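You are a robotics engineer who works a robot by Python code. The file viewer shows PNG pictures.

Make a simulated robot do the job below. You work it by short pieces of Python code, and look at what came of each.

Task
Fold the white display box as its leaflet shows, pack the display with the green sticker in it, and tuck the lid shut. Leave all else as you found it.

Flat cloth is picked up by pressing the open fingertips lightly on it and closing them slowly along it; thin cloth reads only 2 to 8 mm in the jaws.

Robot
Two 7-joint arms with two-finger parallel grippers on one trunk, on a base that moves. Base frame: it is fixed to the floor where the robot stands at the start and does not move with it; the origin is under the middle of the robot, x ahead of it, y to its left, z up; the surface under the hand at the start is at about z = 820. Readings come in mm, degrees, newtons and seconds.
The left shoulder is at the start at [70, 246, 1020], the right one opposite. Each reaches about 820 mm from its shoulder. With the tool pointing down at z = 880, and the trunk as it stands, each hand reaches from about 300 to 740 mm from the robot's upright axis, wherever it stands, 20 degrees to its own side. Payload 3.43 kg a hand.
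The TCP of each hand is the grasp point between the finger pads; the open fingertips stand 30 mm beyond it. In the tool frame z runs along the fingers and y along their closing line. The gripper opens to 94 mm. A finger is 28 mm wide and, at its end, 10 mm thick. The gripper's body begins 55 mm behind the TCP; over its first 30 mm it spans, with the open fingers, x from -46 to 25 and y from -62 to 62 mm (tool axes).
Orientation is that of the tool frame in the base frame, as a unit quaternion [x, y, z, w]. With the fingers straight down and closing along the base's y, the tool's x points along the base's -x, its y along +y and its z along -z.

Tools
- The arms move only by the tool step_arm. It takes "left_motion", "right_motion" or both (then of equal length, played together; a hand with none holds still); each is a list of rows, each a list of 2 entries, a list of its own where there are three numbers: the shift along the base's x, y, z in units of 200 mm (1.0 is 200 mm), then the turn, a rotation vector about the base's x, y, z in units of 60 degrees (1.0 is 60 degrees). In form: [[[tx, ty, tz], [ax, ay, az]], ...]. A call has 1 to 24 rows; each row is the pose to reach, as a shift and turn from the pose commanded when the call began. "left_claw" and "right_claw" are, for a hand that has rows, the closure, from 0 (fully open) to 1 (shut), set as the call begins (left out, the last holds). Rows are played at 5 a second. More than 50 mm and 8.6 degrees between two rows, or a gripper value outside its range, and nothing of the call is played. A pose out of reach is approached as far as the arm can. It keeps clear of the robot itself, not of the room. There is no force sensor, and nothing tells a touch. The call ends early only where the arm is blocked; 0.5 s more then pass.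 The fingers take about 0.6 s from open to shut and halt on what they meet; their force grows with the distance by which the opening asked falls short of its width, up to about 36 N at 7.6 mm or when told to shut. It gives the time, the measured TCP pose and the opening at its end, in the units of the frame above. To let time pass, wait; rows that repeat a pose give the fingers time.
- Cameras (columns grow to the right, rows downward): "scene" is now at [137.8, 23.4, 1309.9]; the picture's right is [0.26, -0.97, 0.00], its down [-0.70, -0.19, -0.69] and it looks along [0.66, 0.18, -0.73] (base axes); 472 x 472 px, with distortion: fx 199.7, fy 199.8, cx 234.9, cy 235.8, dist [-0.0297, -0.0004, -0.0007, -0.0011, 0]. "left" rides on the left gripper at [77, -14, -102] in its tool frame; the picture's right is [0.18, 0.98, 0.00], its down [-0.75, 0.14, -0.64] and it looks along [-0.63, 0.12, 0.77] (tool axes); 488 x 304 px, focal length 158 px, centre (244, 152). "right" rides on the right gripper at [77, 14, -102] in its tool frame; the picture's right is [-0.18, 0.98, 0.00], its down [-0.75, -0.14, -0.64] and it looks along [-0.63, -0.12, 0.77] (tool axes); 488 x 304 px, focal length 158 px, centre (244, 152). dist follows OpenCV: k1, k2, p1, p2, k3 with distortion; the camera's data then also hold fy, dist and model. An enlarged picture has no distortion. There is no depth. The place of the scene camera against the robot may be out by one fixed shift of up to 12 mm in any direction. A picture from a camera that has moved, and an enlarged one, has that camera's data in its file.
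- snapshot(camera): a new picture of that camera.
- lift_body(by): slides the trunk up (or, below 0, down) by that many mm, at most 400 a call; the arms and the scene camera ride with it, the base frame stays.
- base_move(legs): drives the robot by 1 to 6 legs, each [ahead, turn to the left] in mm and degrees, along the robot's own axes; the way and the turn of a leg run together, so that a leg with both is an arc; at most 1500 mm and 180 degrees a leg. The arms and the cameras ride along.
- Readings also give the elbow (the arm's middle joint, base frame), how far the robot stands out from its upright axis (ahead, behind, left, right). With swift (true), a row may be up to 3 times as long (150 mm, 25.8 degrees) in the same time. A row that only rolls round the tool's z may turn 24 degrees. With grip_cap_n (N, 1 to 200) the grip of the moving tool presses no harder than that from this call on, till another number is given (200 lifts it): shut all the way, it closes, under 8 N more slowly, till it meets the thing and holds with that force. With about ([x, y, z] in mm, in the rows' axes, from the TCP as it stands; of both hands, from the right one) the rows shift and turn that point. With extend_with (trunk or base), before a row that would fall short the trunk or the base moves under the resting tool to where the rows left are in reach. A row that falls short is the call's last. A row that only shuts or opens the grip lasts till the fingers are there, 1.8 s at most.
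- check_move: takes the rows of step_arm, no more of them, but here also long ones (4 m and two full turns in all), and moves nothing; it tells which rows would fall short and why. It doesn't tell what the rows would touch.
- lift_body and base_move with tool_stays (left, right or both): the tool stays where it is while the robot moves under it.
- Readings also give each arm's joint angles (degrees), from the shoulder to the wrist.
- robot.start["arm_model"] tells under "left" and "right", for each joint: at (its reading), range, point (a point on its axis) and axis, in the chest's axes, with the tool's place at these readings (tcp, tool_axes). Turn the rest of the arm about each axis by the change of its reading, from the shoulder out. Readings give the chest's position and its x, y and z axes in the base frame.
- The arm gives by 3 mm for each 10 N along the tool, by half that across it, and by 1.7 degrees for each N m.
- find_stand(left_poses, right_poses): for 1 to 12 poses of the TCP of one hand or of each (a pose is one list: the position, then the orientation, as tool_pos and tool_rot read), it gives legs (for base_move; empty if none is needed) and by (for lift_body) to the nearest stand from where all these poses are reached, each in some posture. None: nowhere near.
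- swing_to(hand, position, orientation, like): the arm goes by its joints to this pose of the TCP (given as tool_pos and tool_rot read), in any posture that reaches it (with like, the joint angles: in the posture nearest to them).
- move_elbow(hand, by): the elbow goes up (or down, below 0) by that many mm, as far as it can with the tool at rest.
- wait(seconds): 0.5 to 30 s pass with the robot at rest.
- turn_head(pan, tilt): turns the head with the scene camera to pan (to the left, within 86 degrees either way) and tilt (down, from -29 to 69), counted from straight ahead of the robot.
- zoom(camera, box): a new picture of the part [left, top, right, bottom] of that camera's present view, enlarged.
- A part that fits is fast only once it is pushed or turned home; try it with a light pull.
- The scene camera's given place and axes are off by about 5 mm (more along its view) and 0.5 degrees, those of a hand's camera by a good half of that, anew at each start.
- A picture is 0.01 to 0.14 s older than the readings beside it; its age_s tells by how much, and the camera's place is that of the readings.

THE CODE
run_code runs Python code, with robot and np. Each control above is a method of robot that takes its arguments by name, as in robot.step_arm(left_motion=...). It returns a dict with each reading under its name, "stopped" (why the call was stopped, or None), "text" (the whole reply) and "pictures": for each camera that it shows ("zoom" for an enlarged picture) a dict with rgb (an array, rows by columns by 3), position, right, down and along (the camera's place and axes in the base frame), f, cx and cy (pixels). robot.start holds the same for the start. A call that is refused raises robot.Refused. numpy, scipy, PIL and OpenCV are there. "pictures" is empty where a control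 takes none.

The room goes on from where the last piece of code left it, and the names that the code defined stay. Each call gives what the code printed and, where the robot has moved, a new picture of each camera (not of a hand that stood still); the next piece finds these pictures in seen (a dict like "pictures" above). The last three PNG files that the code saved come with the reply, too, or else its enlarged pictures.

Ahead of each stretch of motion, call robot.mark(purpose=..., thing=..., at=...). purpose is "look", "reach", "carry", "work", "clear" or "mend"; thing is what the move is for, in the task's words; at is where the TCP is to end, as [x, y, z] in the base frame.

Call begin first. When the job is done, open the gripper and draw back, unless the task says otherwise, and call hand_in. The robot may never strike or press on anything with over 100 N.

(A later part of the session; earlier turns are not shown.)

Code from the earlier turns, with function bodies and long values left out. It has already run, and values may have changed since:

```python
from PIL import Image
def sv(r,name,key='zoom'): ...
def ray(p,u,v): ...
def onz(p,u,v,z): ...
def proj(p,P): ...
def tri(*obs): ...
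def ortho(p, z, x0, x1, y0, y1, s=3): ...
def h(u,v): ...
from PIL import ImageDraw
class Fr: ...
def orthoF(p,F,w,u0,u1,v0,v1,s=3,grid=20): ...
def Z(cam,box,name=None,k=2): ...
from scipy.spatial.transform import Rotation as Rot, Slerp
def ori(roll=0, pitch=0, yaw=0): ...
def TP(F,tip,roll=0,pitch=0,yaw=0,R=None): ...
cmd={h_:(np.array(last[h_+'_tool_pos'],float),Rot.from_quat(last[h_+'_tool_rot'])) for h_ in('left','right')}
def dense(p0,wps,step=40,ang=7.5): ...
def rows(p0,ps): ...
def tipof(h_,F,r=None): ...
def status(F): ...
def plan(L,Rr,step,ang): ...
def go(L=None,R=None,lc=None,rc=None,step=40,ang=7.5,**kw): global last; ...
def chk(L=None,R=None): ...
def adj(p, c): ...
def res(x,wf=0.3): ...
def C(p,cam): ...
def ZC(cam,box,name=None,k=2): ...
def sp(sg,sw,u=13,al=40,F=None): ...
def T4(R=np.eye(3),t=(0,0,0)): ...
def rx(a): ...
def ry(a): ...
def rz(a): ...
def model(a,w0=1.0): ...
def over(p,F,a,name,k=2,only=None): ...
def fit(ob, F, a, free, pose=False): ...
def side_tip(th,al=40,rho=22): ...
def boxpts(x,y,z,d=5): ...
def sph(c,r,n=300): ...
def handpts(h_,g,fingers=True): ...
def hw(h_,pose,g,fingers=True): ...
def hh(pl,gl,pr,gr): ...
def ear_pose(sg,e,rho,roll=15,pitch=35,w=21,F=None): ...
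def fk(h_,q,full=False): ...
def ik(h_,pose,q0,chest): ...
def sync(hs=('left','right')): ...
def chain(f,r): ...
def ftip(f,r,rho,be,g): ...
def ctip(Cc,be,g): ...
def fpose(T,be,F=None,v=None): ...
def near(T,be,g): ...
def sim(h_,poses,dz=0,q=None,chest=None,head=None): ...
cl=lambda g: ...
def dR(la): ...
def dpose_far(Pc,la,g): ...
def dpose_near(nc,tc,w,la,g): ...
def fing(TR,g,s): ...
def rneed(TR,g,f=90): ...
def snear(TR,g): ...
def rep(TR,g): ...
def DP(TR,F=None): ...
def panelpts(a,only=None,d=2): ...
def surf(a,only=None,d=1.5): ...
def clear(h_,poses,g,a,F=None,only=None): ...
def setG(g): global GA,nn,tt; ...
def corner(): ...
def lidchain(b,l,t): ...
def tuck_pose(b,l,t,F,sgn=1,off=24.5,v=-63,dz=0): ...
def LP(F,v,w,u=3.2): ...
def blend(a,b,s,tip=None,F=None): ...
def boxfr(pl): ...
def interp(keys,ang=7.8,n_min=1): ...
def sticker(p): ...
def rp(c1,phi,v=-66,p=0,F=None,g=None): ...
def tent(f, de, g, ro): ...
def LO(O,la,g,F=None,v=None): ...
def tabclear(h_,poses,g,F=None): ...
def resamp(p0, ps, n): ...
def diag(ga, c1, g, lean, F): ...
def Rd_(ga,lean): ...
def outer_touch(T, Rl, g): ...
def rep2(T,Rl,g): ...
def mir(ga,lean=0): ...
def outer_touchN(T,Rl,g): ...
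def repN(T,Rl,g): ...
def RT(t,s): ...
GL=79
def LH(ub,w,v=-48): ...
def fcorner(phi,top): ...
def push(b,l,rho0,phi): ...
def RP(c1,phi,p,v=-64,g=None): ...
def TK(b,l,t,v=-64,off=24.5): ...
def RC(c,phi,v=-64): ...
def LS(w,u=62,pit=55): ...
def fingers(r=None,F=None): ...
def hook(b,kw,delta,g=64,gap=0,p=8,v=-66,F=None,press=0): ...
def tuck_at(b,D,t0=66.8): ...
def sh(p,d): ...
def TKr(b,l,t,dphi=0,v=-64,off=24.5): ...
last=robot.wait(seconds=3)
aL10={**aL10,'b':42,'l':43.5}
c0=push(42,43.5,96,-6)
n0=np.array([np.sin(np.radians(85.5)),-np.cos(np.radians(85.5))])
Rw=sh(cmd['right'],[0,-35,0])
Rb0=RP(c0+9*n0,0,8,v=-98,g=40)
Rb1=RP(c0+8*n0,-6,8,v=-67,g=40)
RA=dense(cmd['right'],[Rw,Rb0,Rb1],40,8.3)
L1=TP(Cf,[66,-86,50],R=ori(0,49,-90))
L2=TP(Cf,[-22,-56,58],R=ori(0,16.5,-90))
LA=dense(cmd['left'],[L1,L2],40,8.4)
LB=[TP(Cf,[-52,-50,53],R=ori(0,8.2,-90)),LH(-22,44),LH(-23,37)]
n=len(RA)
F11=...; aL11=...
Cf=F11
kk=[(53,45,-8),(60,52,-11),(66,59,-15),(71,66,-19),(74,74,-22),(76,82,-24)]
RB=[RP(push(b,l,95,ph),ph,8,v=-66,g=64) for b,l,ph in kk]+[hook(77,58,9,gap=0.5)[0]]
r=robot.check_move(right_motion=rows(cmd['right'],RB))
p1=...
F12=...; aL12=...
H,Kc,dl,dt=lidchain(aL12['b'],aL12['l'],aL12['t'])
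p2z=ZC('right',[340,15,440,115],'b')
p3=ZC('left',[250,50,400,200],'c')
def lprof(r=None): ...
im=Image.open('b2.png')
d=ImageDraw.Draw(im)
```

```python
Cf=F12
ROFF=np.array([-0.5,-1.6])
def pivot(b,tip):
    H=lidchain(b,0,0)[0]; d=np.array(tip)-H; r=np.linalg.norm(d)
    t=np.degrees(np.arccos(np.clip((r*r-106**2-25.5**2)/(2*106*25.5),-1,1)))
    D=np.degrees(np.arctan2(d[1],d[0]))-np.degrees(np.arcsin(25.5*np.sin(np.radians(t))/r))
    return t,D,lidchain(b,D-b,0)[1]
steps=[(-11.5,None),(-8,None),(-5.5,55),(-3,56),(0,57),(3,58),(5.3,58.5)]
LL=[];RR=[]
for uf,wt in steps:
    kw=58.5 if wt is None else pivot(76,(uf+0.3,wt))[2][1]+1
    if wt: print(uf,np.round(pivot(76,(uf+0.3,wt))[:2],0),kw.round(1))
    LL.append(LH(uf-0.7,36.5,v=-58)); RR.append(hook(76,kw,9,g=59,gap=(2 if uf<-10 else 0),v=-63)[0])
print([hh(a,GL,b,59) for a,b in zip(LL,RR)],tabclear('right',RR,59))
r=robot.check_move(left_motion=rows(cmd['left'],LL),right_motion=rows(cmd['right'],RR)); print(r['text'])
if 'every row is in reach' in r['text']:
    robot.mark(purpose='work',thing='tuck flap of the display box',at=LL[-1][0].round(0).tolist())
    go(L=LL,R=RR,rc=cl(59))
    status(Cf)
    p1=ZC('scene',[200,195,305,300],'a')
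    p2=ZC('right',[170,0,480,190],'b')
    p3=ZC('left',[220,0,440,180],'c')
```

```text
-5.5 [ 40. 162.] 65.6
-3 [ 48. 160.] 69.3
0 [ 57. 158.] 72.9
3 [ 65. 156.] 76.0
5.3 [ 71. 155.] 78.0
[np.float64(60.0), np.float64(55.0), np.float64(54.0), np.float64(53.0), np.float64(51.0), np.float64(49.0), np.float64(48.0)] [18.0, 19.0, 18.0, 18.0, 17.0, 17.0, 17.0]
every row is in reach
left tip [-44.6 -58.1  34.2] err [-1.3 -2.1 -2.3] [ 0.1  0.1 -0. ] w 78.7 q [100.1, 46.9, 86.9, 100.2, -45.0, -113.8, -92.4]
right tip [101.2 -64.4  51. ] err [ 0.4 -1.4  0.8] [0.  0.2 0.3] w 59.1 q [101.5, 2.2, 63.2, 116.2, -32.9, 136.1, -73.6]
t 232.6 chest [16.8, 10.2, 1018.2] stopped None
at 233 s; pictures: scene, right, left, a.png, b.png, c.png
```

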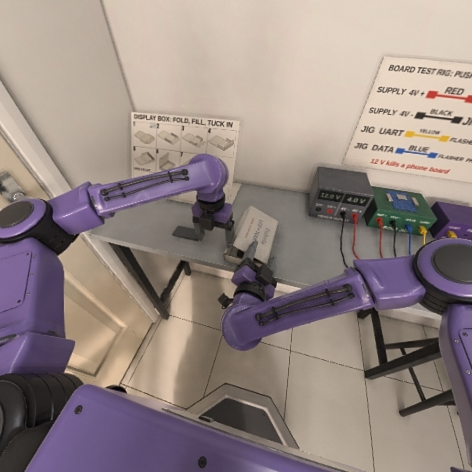

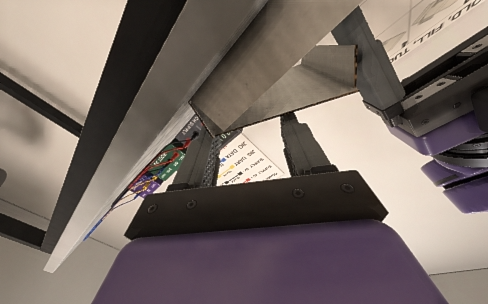

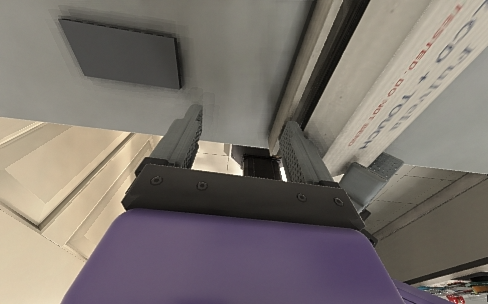

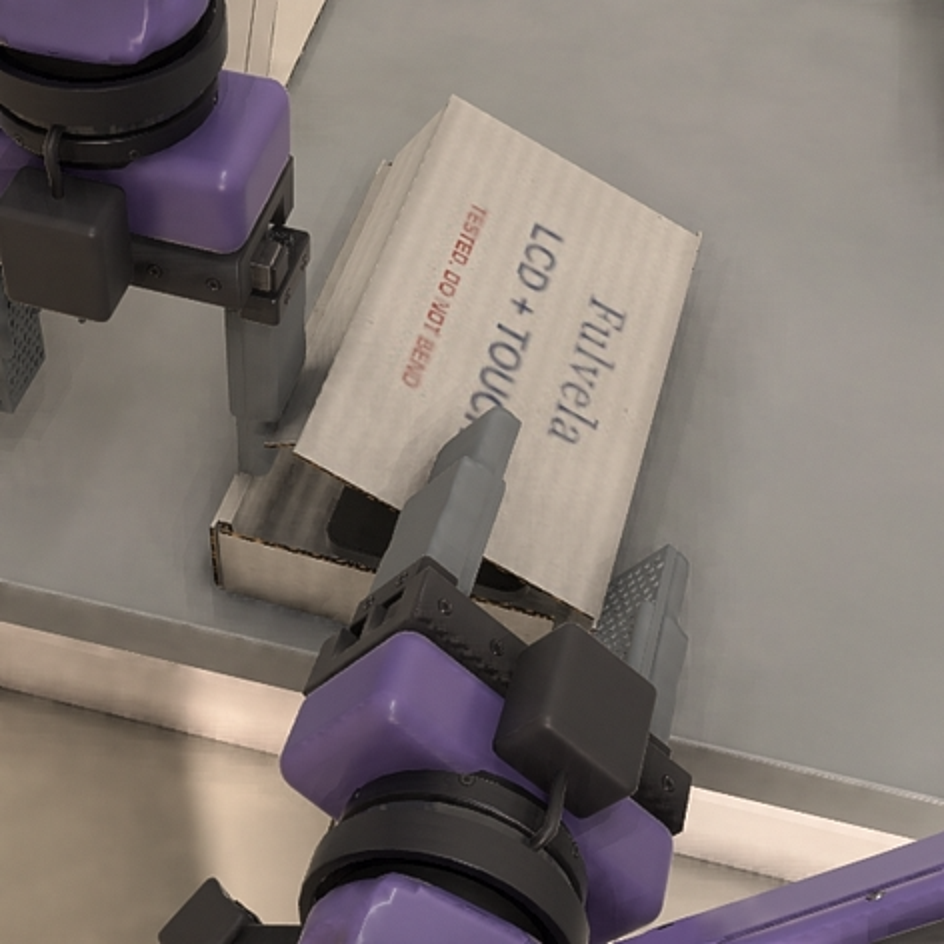

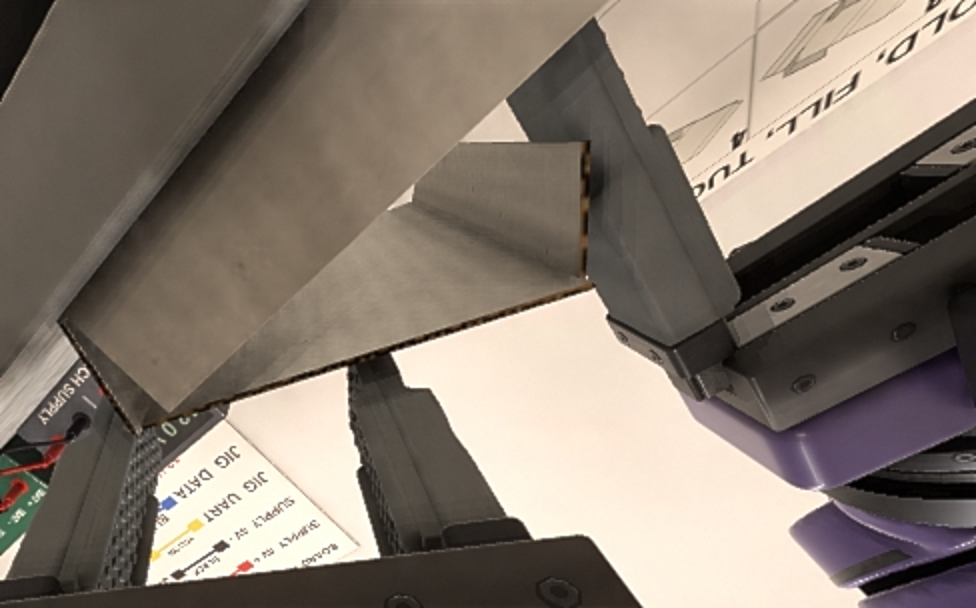

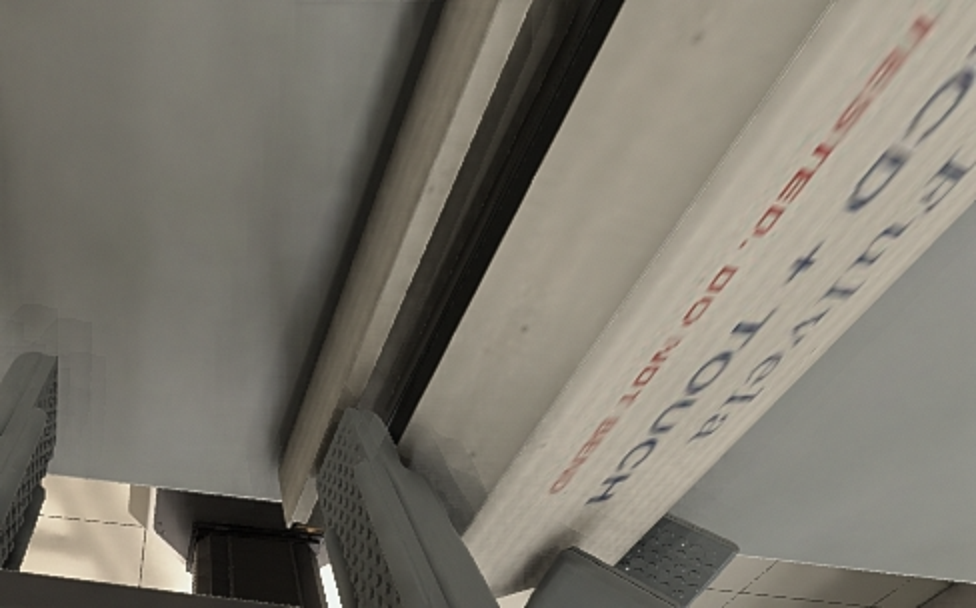

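```python
aL13,F13=fit([(p1,'lid',2,(453,95)),(p1,'back',2,(702,232)),(p1,'lid',1,(294,450)),(p1,'tuck',1,(264,446)),(p1,'lid',0,(595,621)),(p1,'sideR',2,(567,615)),(p1,'front',1,(211,526)),(p1,'front',0,(217,585)),(p1,'front',2,(383,161))],Cf,{**aL12,'b':76,'l':80,'t':75},['b','l','t'],pose=True)
H,Kc,dl,dt=lidchain(aL13['b'],aL13['l'],aL13['t']); print('H',H.round(1),'Kc',Kc.round(1),'tip',(Kc+25.5*dt).round(1))
print('left',tipof('left',F13).round(1))
for k,v in fingers(F=F13).items(): print(k,v)
over(p3,F13,aL13,'c2')
pa=ZC('scene',[218,238,243,263],'a')
```

```text
{'b': 71.1, 'l': 85.2, 't': 76.4, 'du': -2.5, 'dv': 0.6, 'dth': -0.3} res mm [-0.1, -0.8, -0.0, -1.0, -0.1, 0.8, -0.0, 0.0, 0.9, -0.4, -2.9, 0.9, 0.7, 0.1, 0.9, 1.3, 0.6, -1.1]
H [122.2  31.8] Kc [25.1 74.4] tip [ 9.6 54.1]
left [-41.9 -58.8  34.2]
f1back [array([ 63.4, -63.4,  61.8]), array([ 63.6, -85.2,  64.9]), array([ 79.2, -60.1,  84.7])]
f1pad [array([ 71.6, -64.1,  56.2]), array([ 71.9, -85.9,  59.3]), array([ 87.5, -60.8,  79.1])]
f2pad [array([120.3, -68.3,  23. ]), array([120.6, -90. ,  26.1]), array([136.2, -64.9,  45.9])]
at 233 s; pictures: c2.png, a.png
```

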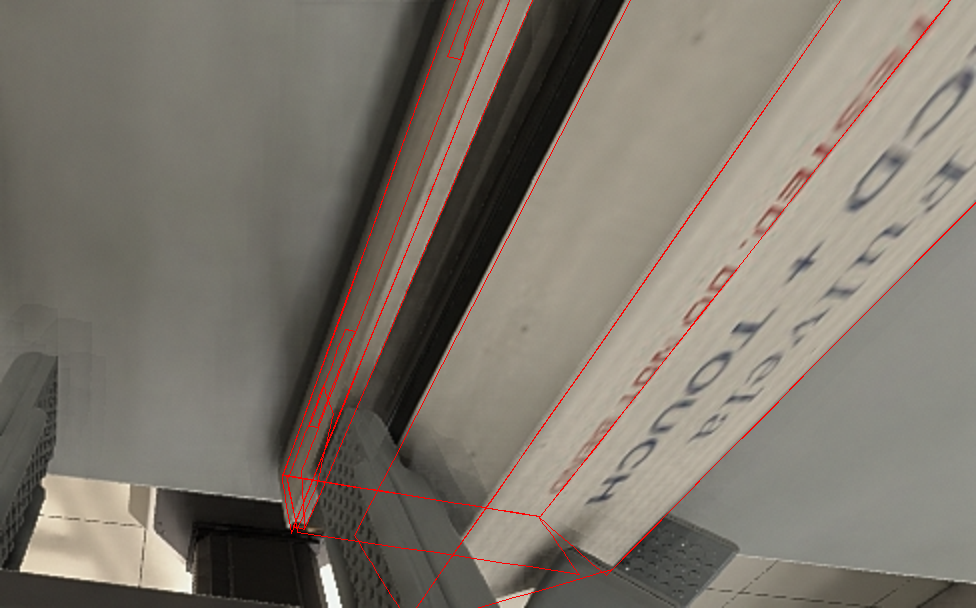

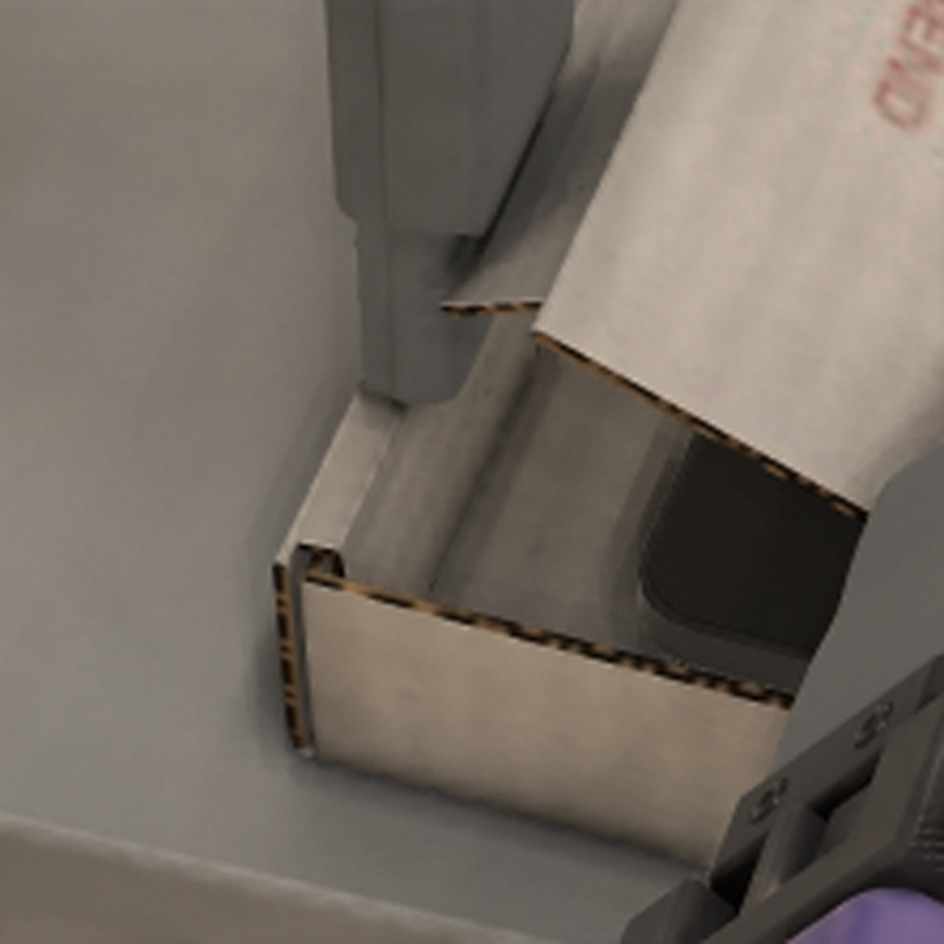

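```python
Cf=F13
PL=cmd['left']
LL=[sh(PL,d) for d in ([-1.5,0,1],[-3.2,0,1],[-3.2,0,-2.5],[-3.2,0,-5.5])]
robot.mark(purpose='work',thing='front wall of the display box',at=LL[-1][0].round(0).tolist())
go(L=LL)
status(Cf)
p1=ZC('scene',[200,195,305,300],'a')
pa=ZC('scene',[218,238,243,263],'b')
p3=ZC('left',[220,0,440,180],'c'); over(p3,Cf,aL13,'c2')
```

```text
left tip [-44.4 -58.6  34.5] err [-0.7 -1.9  3.5] [ 0.1 -0.1 -0. ] w 78.7 q [99.8, 47.5, 86.8, 100.4, -45.5, -113.2, -93.1]
right tip [103.7 -64.5  51.3] err [ 0.2 -1.4  1. ] [0.2 0.1 0.4] w 59.1 q [101.5, 2.2, 63.2, 116.1, -32.9, 136.1, -73.6]
t 233.8 chest [16.4, 10.2, 1018.3] stopped None
at 234 s; pictures: scene, left, b.png, c.png, c2.png
```

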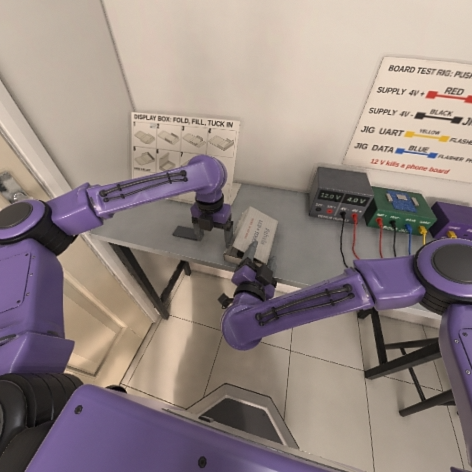

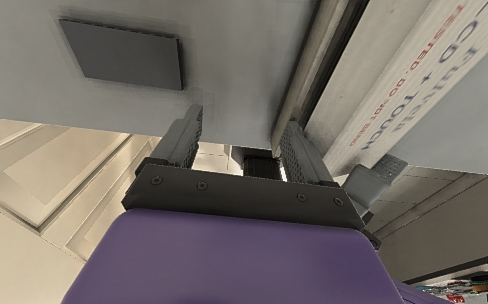

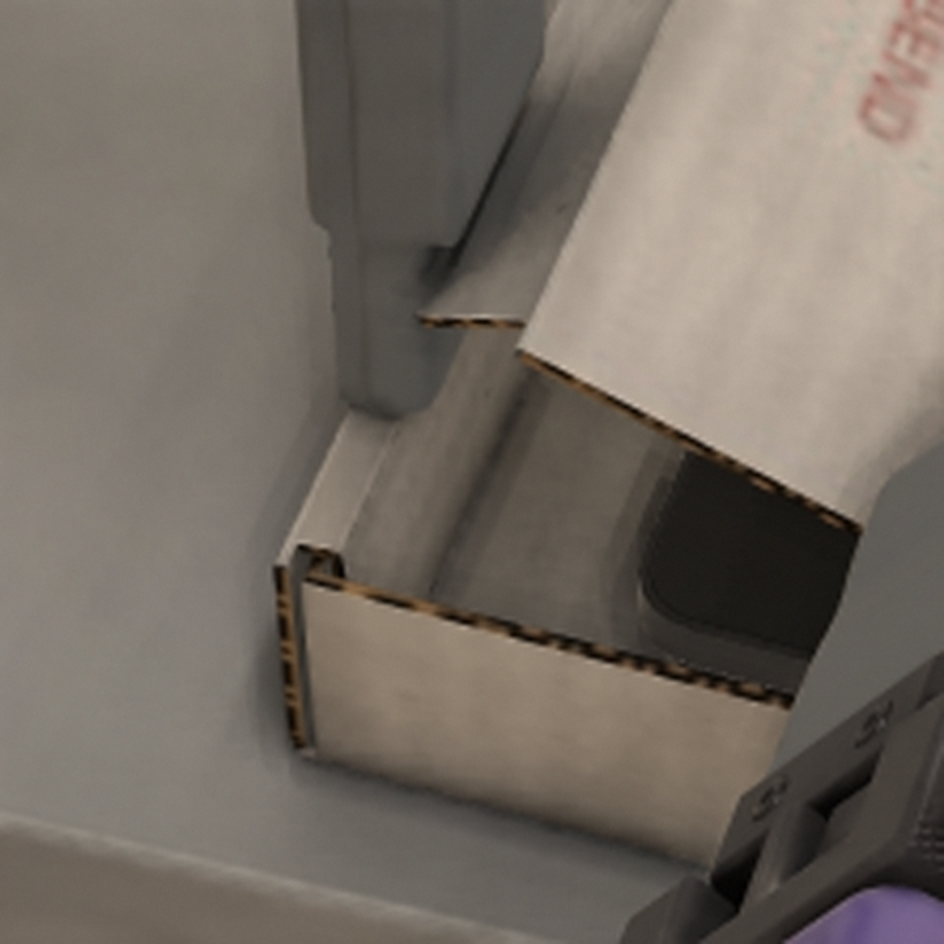

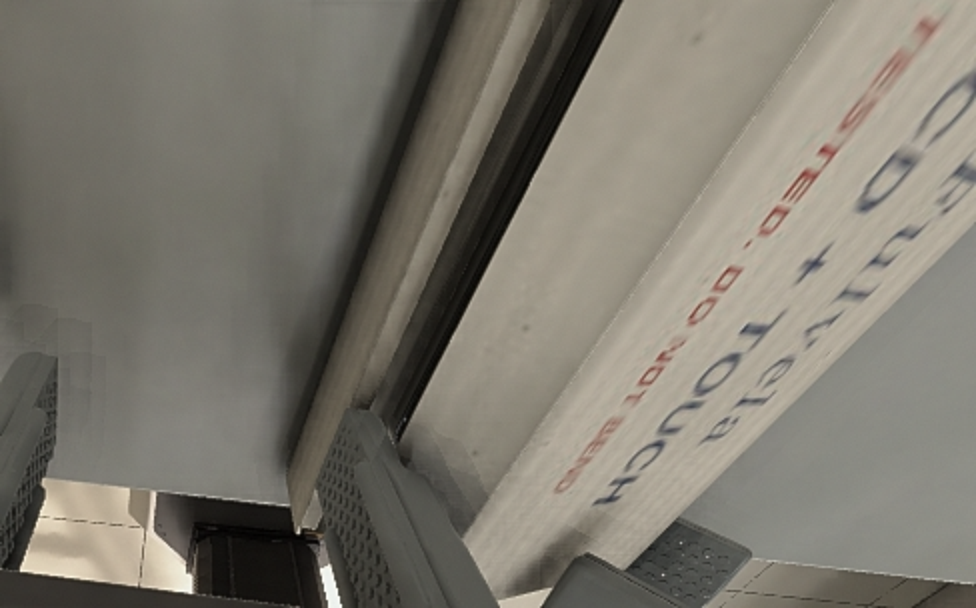

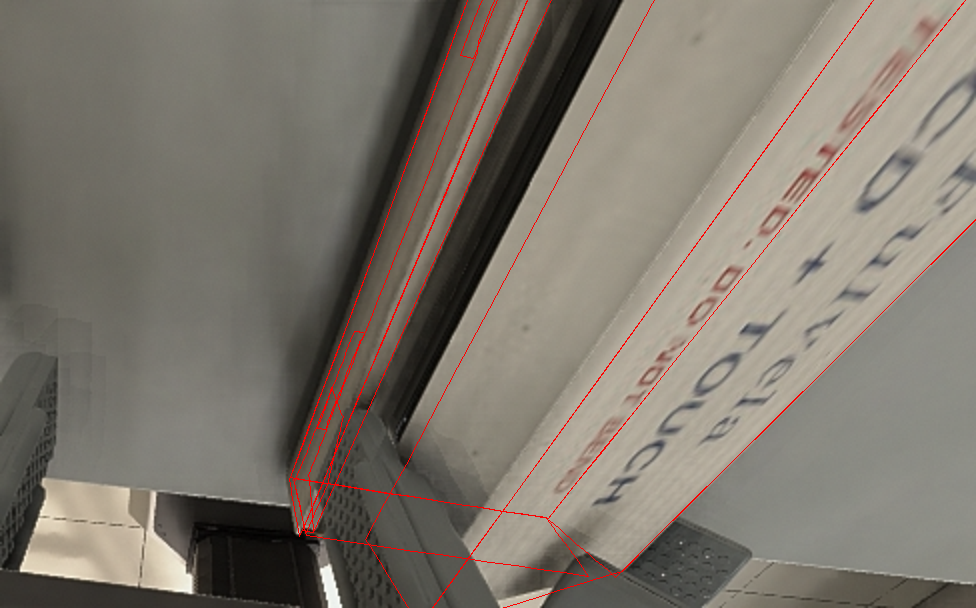

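```python
ROFF=np.array([-0.5,-1.6])
HK3=[(74,77),(77,76),(78,70),(78,63),(79,56),(80,49),(82,42),(84,36),(85,32.5)]
R2=[hook(b,kw,9 if kw>50 else 10,g=59,v=-63)[0] for b,kw in HK3]
print([hh(cmd['left'],GL,p,59) for p in R2],tabclear('right',R2,59))
r=robot.check_move(right_motion=rows(cmd['right'],R2)); print(r['text'])
if 'every row is in reach' in r['text']:
    robot.mark(purpose='work',thing='lid and tuck flap of the display box',at=R2[-1][0].round(0).tolist())
    go(R=R2)
    status(Cf)
    for k,v in fingers().items(): print(k,v)
    p1=ZC('scene',[200,195,305,300],'a')
    p2=ZC('right',[170,20,390,160],'b')
    p3=ZC('left',[220,0,440,180],'c')
```

```text
[np.float64(49.0), np.float64(47.0), np.float64(44.0), np.float64(42.0), np.float64(41.0), np.float64(40.0), np.float64(39.0), np.float64(37.0), np.float64(36.0)] [17.0, 17.0, 18.0, 18.0, 19.0, 19.0, 19.0, 20.0, 20.0]
every row is in reach
left tip [-44.2 -58.8  34.4] err [-0.5 -2.2  3.4] [ 0.2 -0.2 -0. ] w 78.8 q [99.6, 47.6, 86.9, 100.4, -45.9, -112.8, -93.3]
right tip [ 86.  -66.9  42.3] err [-0.9 -3.9  1.6] [0.1 0.3 0.1] w 59.1 q [104.8, -4.3, 60.2, 111.9, -24.9, 133.2, -91.0]
t 236.2 chest [17.5, 10.2, 1020.0] stopped None
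f1back [array([ 44.6, -68. ,  35.3]), array([ 44.7, -89.8,  38.3]), array([ 49.4, -64.2,  62.6])]
f1pad [array([ 54.5, -68.2,  33.6]), array([ 54.6, -90. ,  36.6]), array([ 59.2, -64.4,  60.9])]
f2pad [array([112.7, -69.4,  23.6]), array([112.8, -91.2,  26.6]), array([117.5, -65.6,  50.9])]
at 236 s; pictures: scene, right, a.png, b.png, c.png
```

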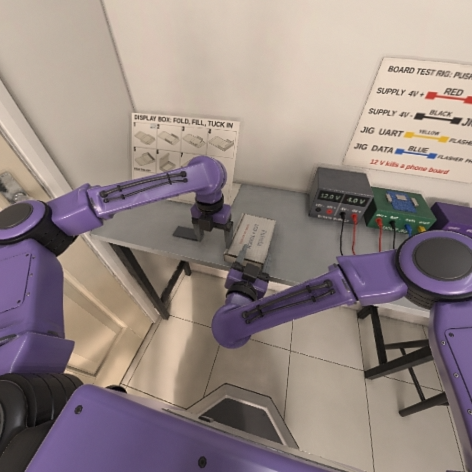

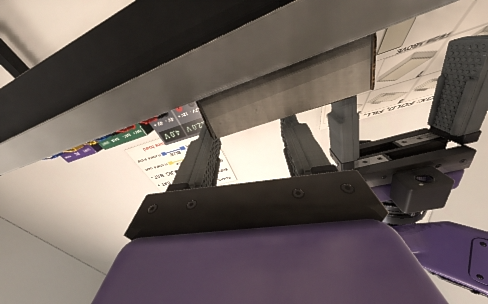

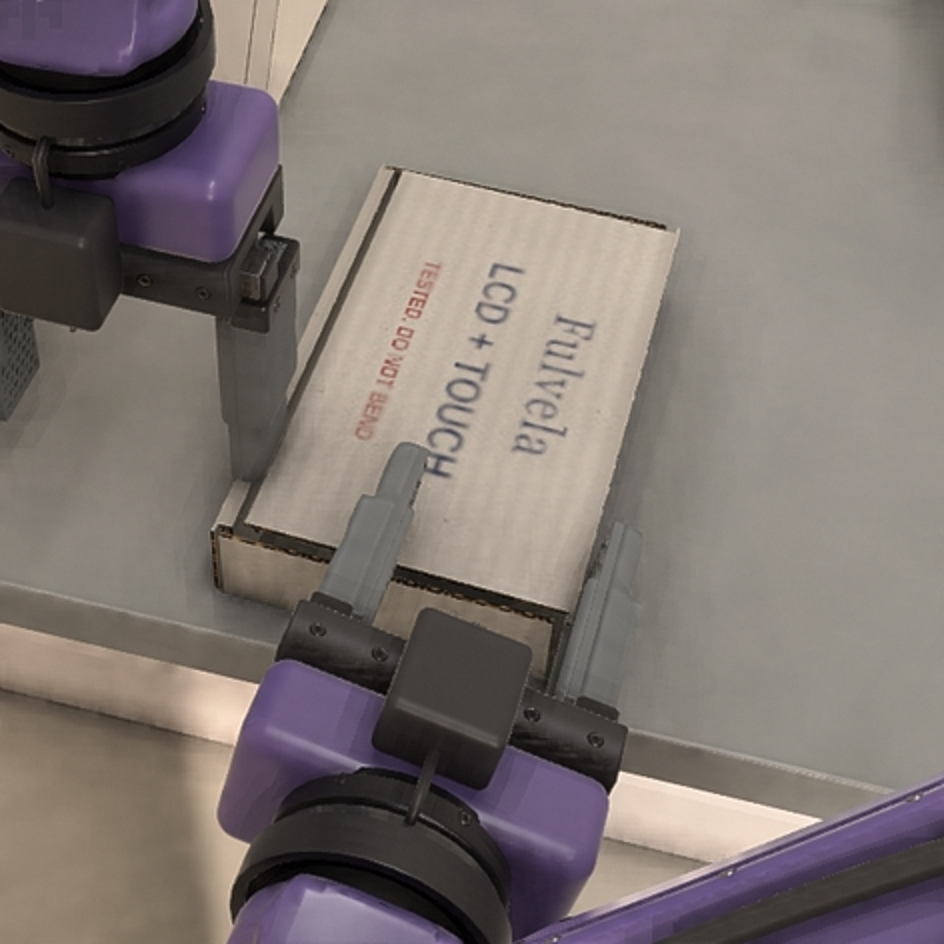

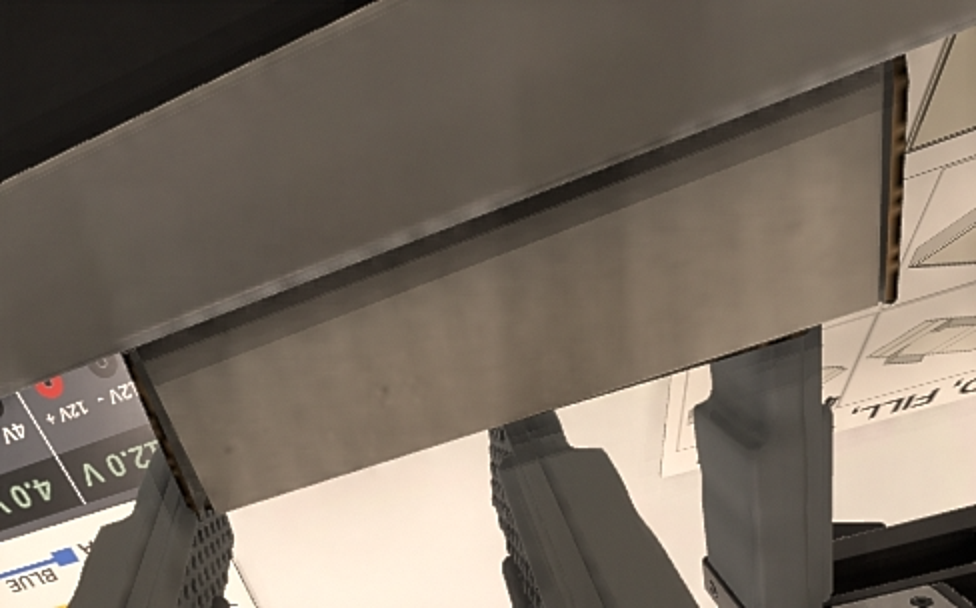

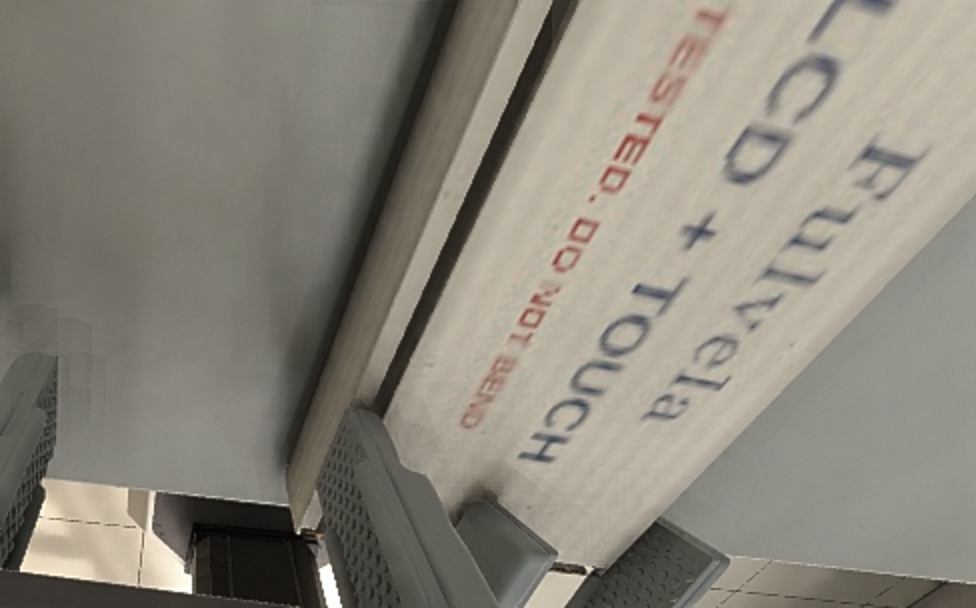

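```python
P0=cmd['right']
ROFF=np.array([-0.3,-2.8])
R3=[hook(86,30,10,g=59,v=-63)[0],hook(88,29,10,g=59,v=-63)[0],hook(90,29,10,g=59,v=-63,gap=-0.6)[0]]
print([(Cf.l(p[0])-Cf.l(P0[0])).round(1) for p in R3])
robot.mark(purpose='work',thing='lid of the display box',at=R3[-1][0].round(0).tolist())
go(R=R3)
status(Cf)
for k,v in fingers().items(): print(k,v)
p1=ZC('scene',[200,195,305,300],'a')
p2=ZC('right',[170,20,390,160],'b')
p3=ZC('left',[220,0,440,180],'c')
```

```text
[array([-0.6,  0. , -1.8]), array([-1.6, -0. , -2. ]), array([-3.1,  0. , -2. ])]
left tip [-43.9 -58.9  34.4] err [-0.2 -2.2  3.4] [ 0.2 -0.2 -0. ] w 78.8 q [99.5, 47.6, 86.8, 100.4, -45.9, -112.8, -93.3]
right tip [ 86.3 -66.9  41.2] err [ 2.4 -3.9  2.5] [ 0.1  0.4 -0.1] w 59.3 q [104.9, -5.1, 59.8, 111.3, -24.1, 133.0, -92.1]
t 237.1 chest [17.4, 10.0, 1020.0] stopped None
f1back [array([ 45.1, -68. ,  32.8]), array([ 45.1, -89.8,  35.9]), array([ 49. , -64.2,  60.3])]
f1pad [array([ 55. , -68.2,  31.5]), array([ 55. , -90. ,  34.5]), array([ 58.9, -64.4,  58.9])]
f2pad [array([113.8, -69.4,  23.4]), array([113.7, -91.2,  26.4]), array([117.6, -65.5,  50.9])]
at 237 s; pictures: scene, right, a.png, b.png, c.png
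```

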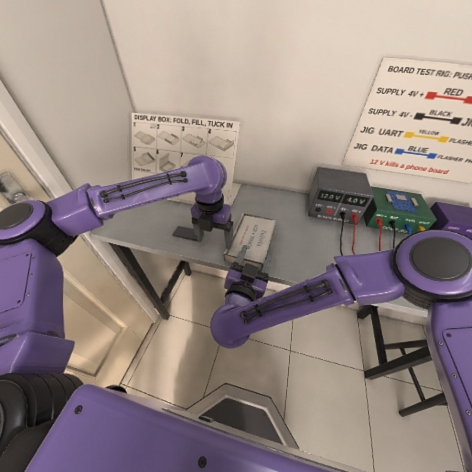

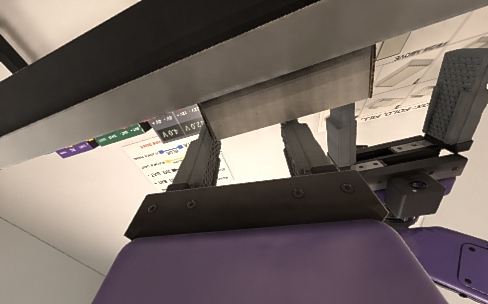

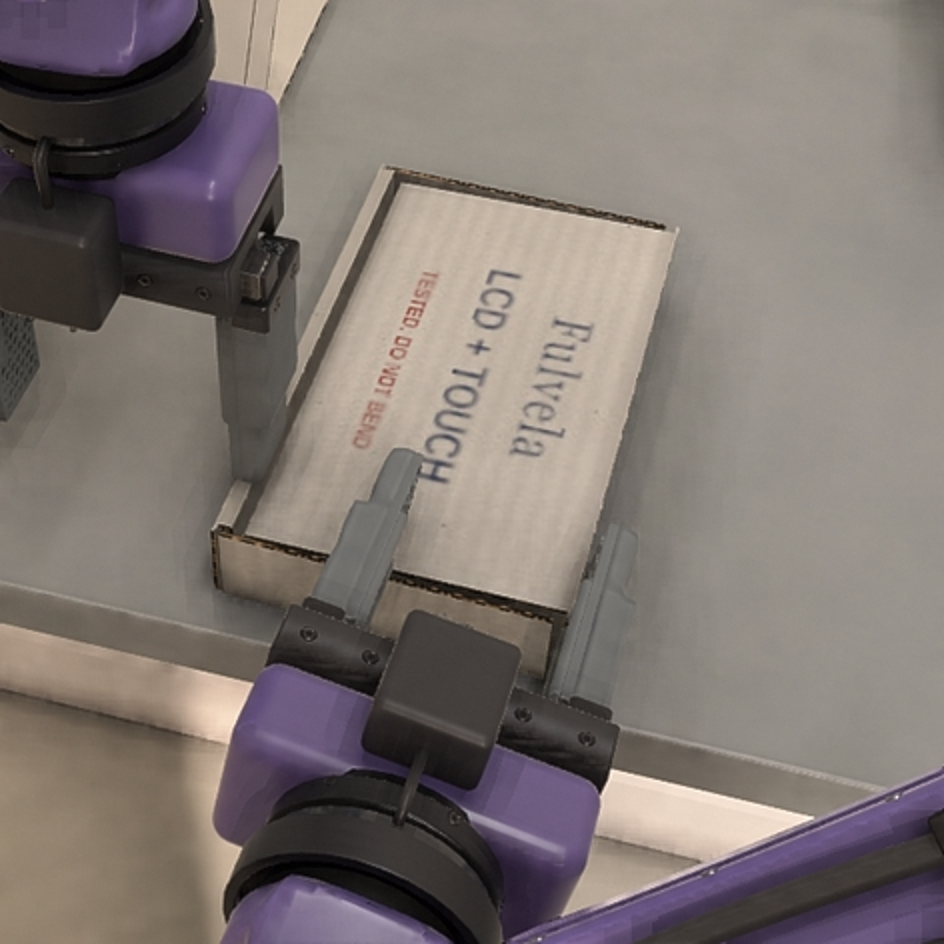

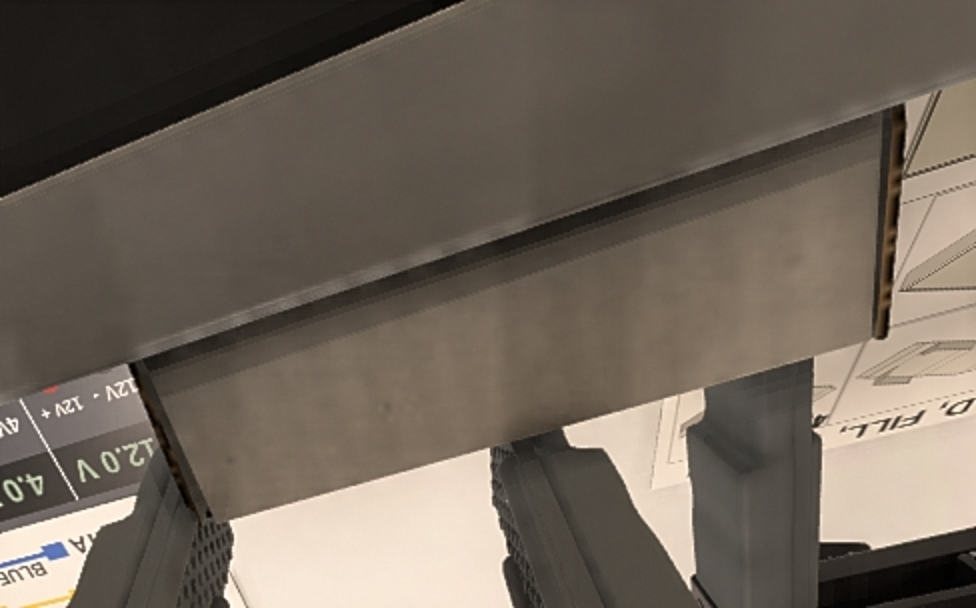

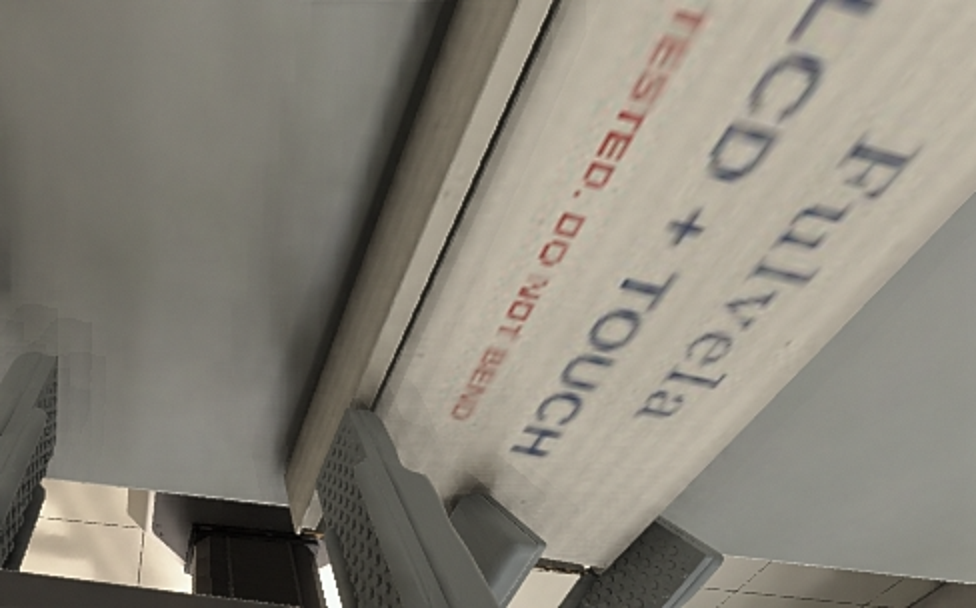

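```python
P0=cmd['right']
go(R=[sh(P0,[-1.2,0,0.2]),sh(P0,[-2.4,0,0.4])])
status(Cf)
for k,v in fingers().items(): print(k,v)
p1=ZC('scene',[200,195,305,300],'a')
p2=ZC('right',[170,20,390,160],'b')
p3=ZC('left',[220,0,440,180],'c')
```

```text
left tip [-44.1 -58.7  34.4] err [-0.4 -2.1  3.4] [ 0.2 -0.1 -0. ] w 78.6 q [99.6, 47.6, 86.8, 100.4, -45.9, -112.9, -93.2]
right tip [ 83.8 -65.3  40.5] err [ 2.3 -2.3  1.5] [-0.1  0.3 -0. ] w 59.2 q [104.7, -5.3, 60.0, 110.8, -23.8, 132.6, -92.3]
t 238.0 chest [17.5, 9.9, 1020.0] stopped None
f1back [array([ 42.7, -66.5,  32.1]), array([ 42.7, -88.3,  35.2]), array([ 46.5, -62.6,  59.6])]
f1pad [array([ 52.6, -66.7,  30.8]), array([ 52.6, -88.5,  33.8]), array([ 56.4, -62.8,  58.2])]
f2pad [array([111.2, -67.8,  22.7]), array([111.2, -89.6,  25.8]), array([115.1, -63.9,  50.2])]
at 238 s; pictures: scene, a.png, b.png, c.png
```

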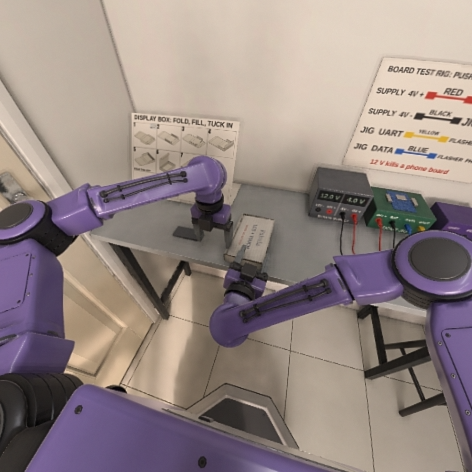

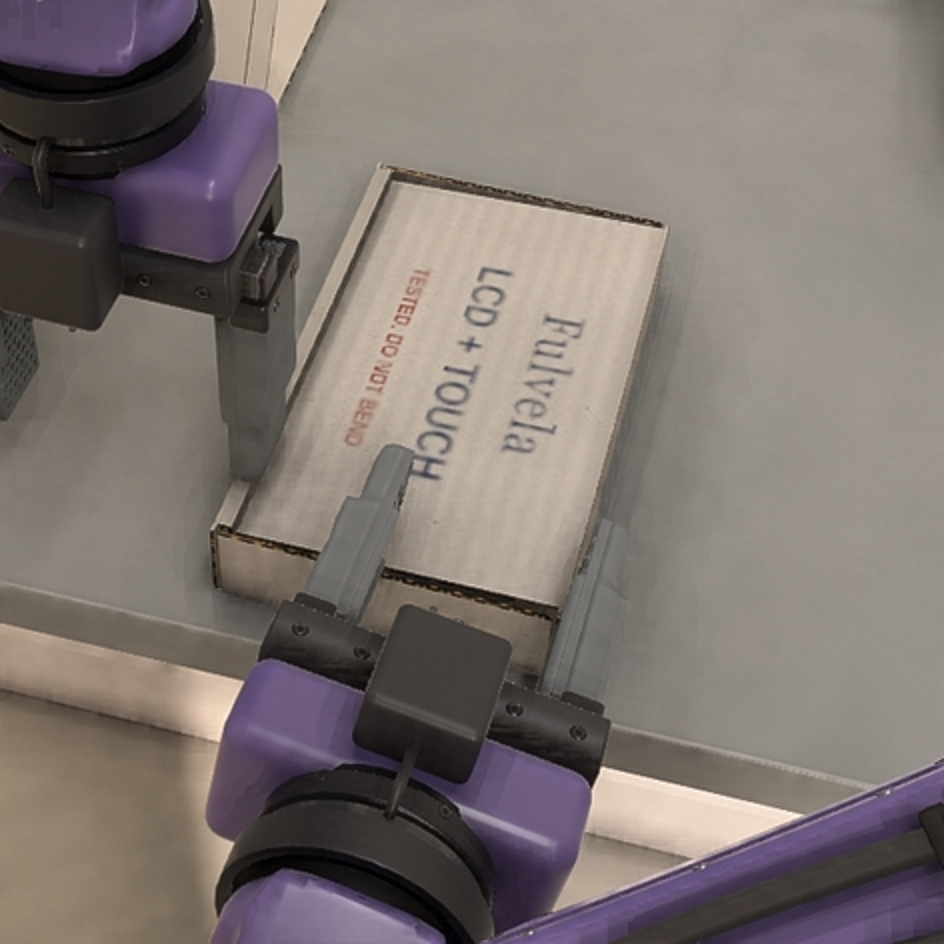

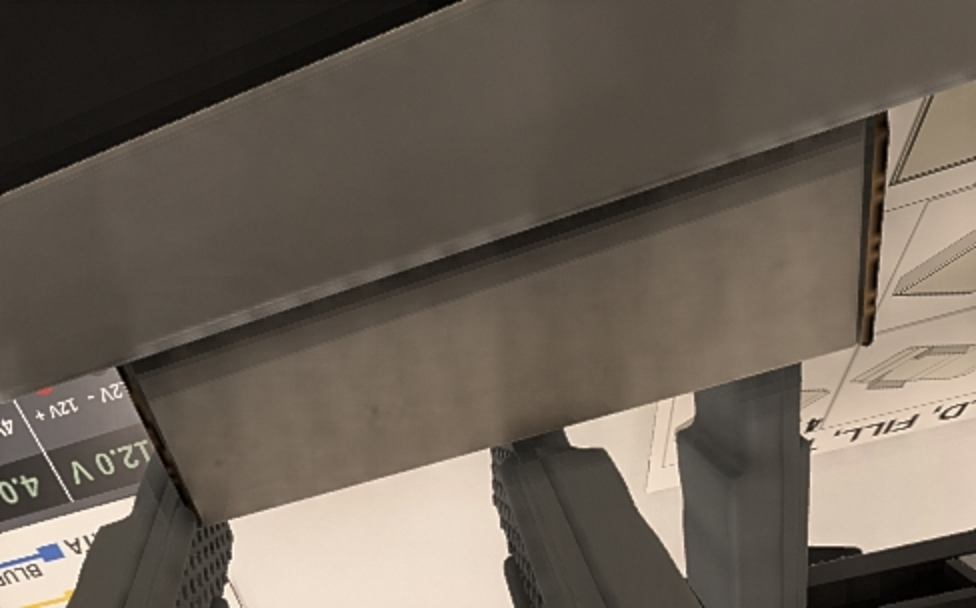

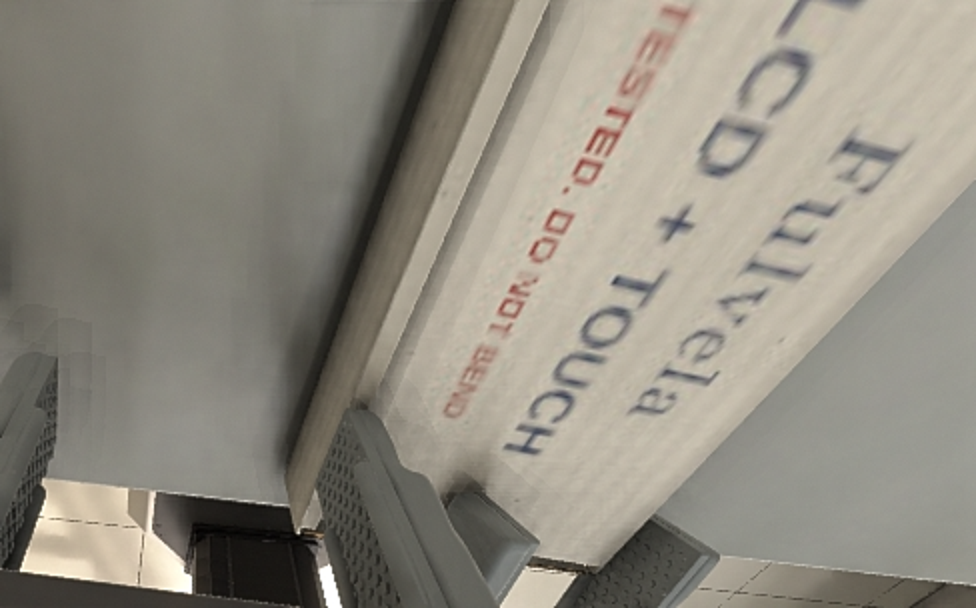

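```python
last=robot.wait(seconds=30)
P0=cmd['right']
R4=[sh(P0,d) for d in ([1.5,0,1],[3,0,2.5],[4.5,0,4],[6,0,5.5],[8,0,7],[10,0,8],[12,0,9],[14.5,0,9.5],[17,0,10])]
robot.mark(purpose='clear',thing='lid of the display box',at=R4[-1][0].round(0).tolist())
go(R=R4)
status(Cf)
for k,v in fingers().items(): print(k,v)
p1=ZC('scene',[200,195,305,300],'a')
p2=ZC('right',[170,20,390,160],'b')
p3=ZC('left',[220,0,440,180],'c')
```

```text
left tip [-44.1 -58.5  34.2] err [-0.6 -1.9  3.2] [ 0.2 -0.5 -0. ] w 78.9 q [99.6, 47.6, 86.9, 100.4, -45.9, -112.8, -93.2]
right tip [ 97.9 -65.   49.6] err [-0.4 -2.   0.6] [0.  0.4 0.3] w 58.7 q [106.9, -2.3, 59.9, 114.8, -23.6, 132.5, -91.8]
t 270.1 chest [17.7, 10.4, 1020.0] stopped None
f1back [array([ 57.1, -66.4,  41.2]), array([ 57.2, -88.2,  44.3]), array([ 60.9, -62.6,  68.7])]
f1pad [array([ 67. , -66.6,  39.9]), array([ 67.1, -88.4,  42.9]), array([ 70.8, -62.7,  67.3])]
f2pad [array([125.1, -67.3,  31.9]), array([125.3, -89.1,  35. ]), array([128.9, -63.4,  59.4])]
at 270 s; pictures: scene, right, a.png, b.png, c.png
```

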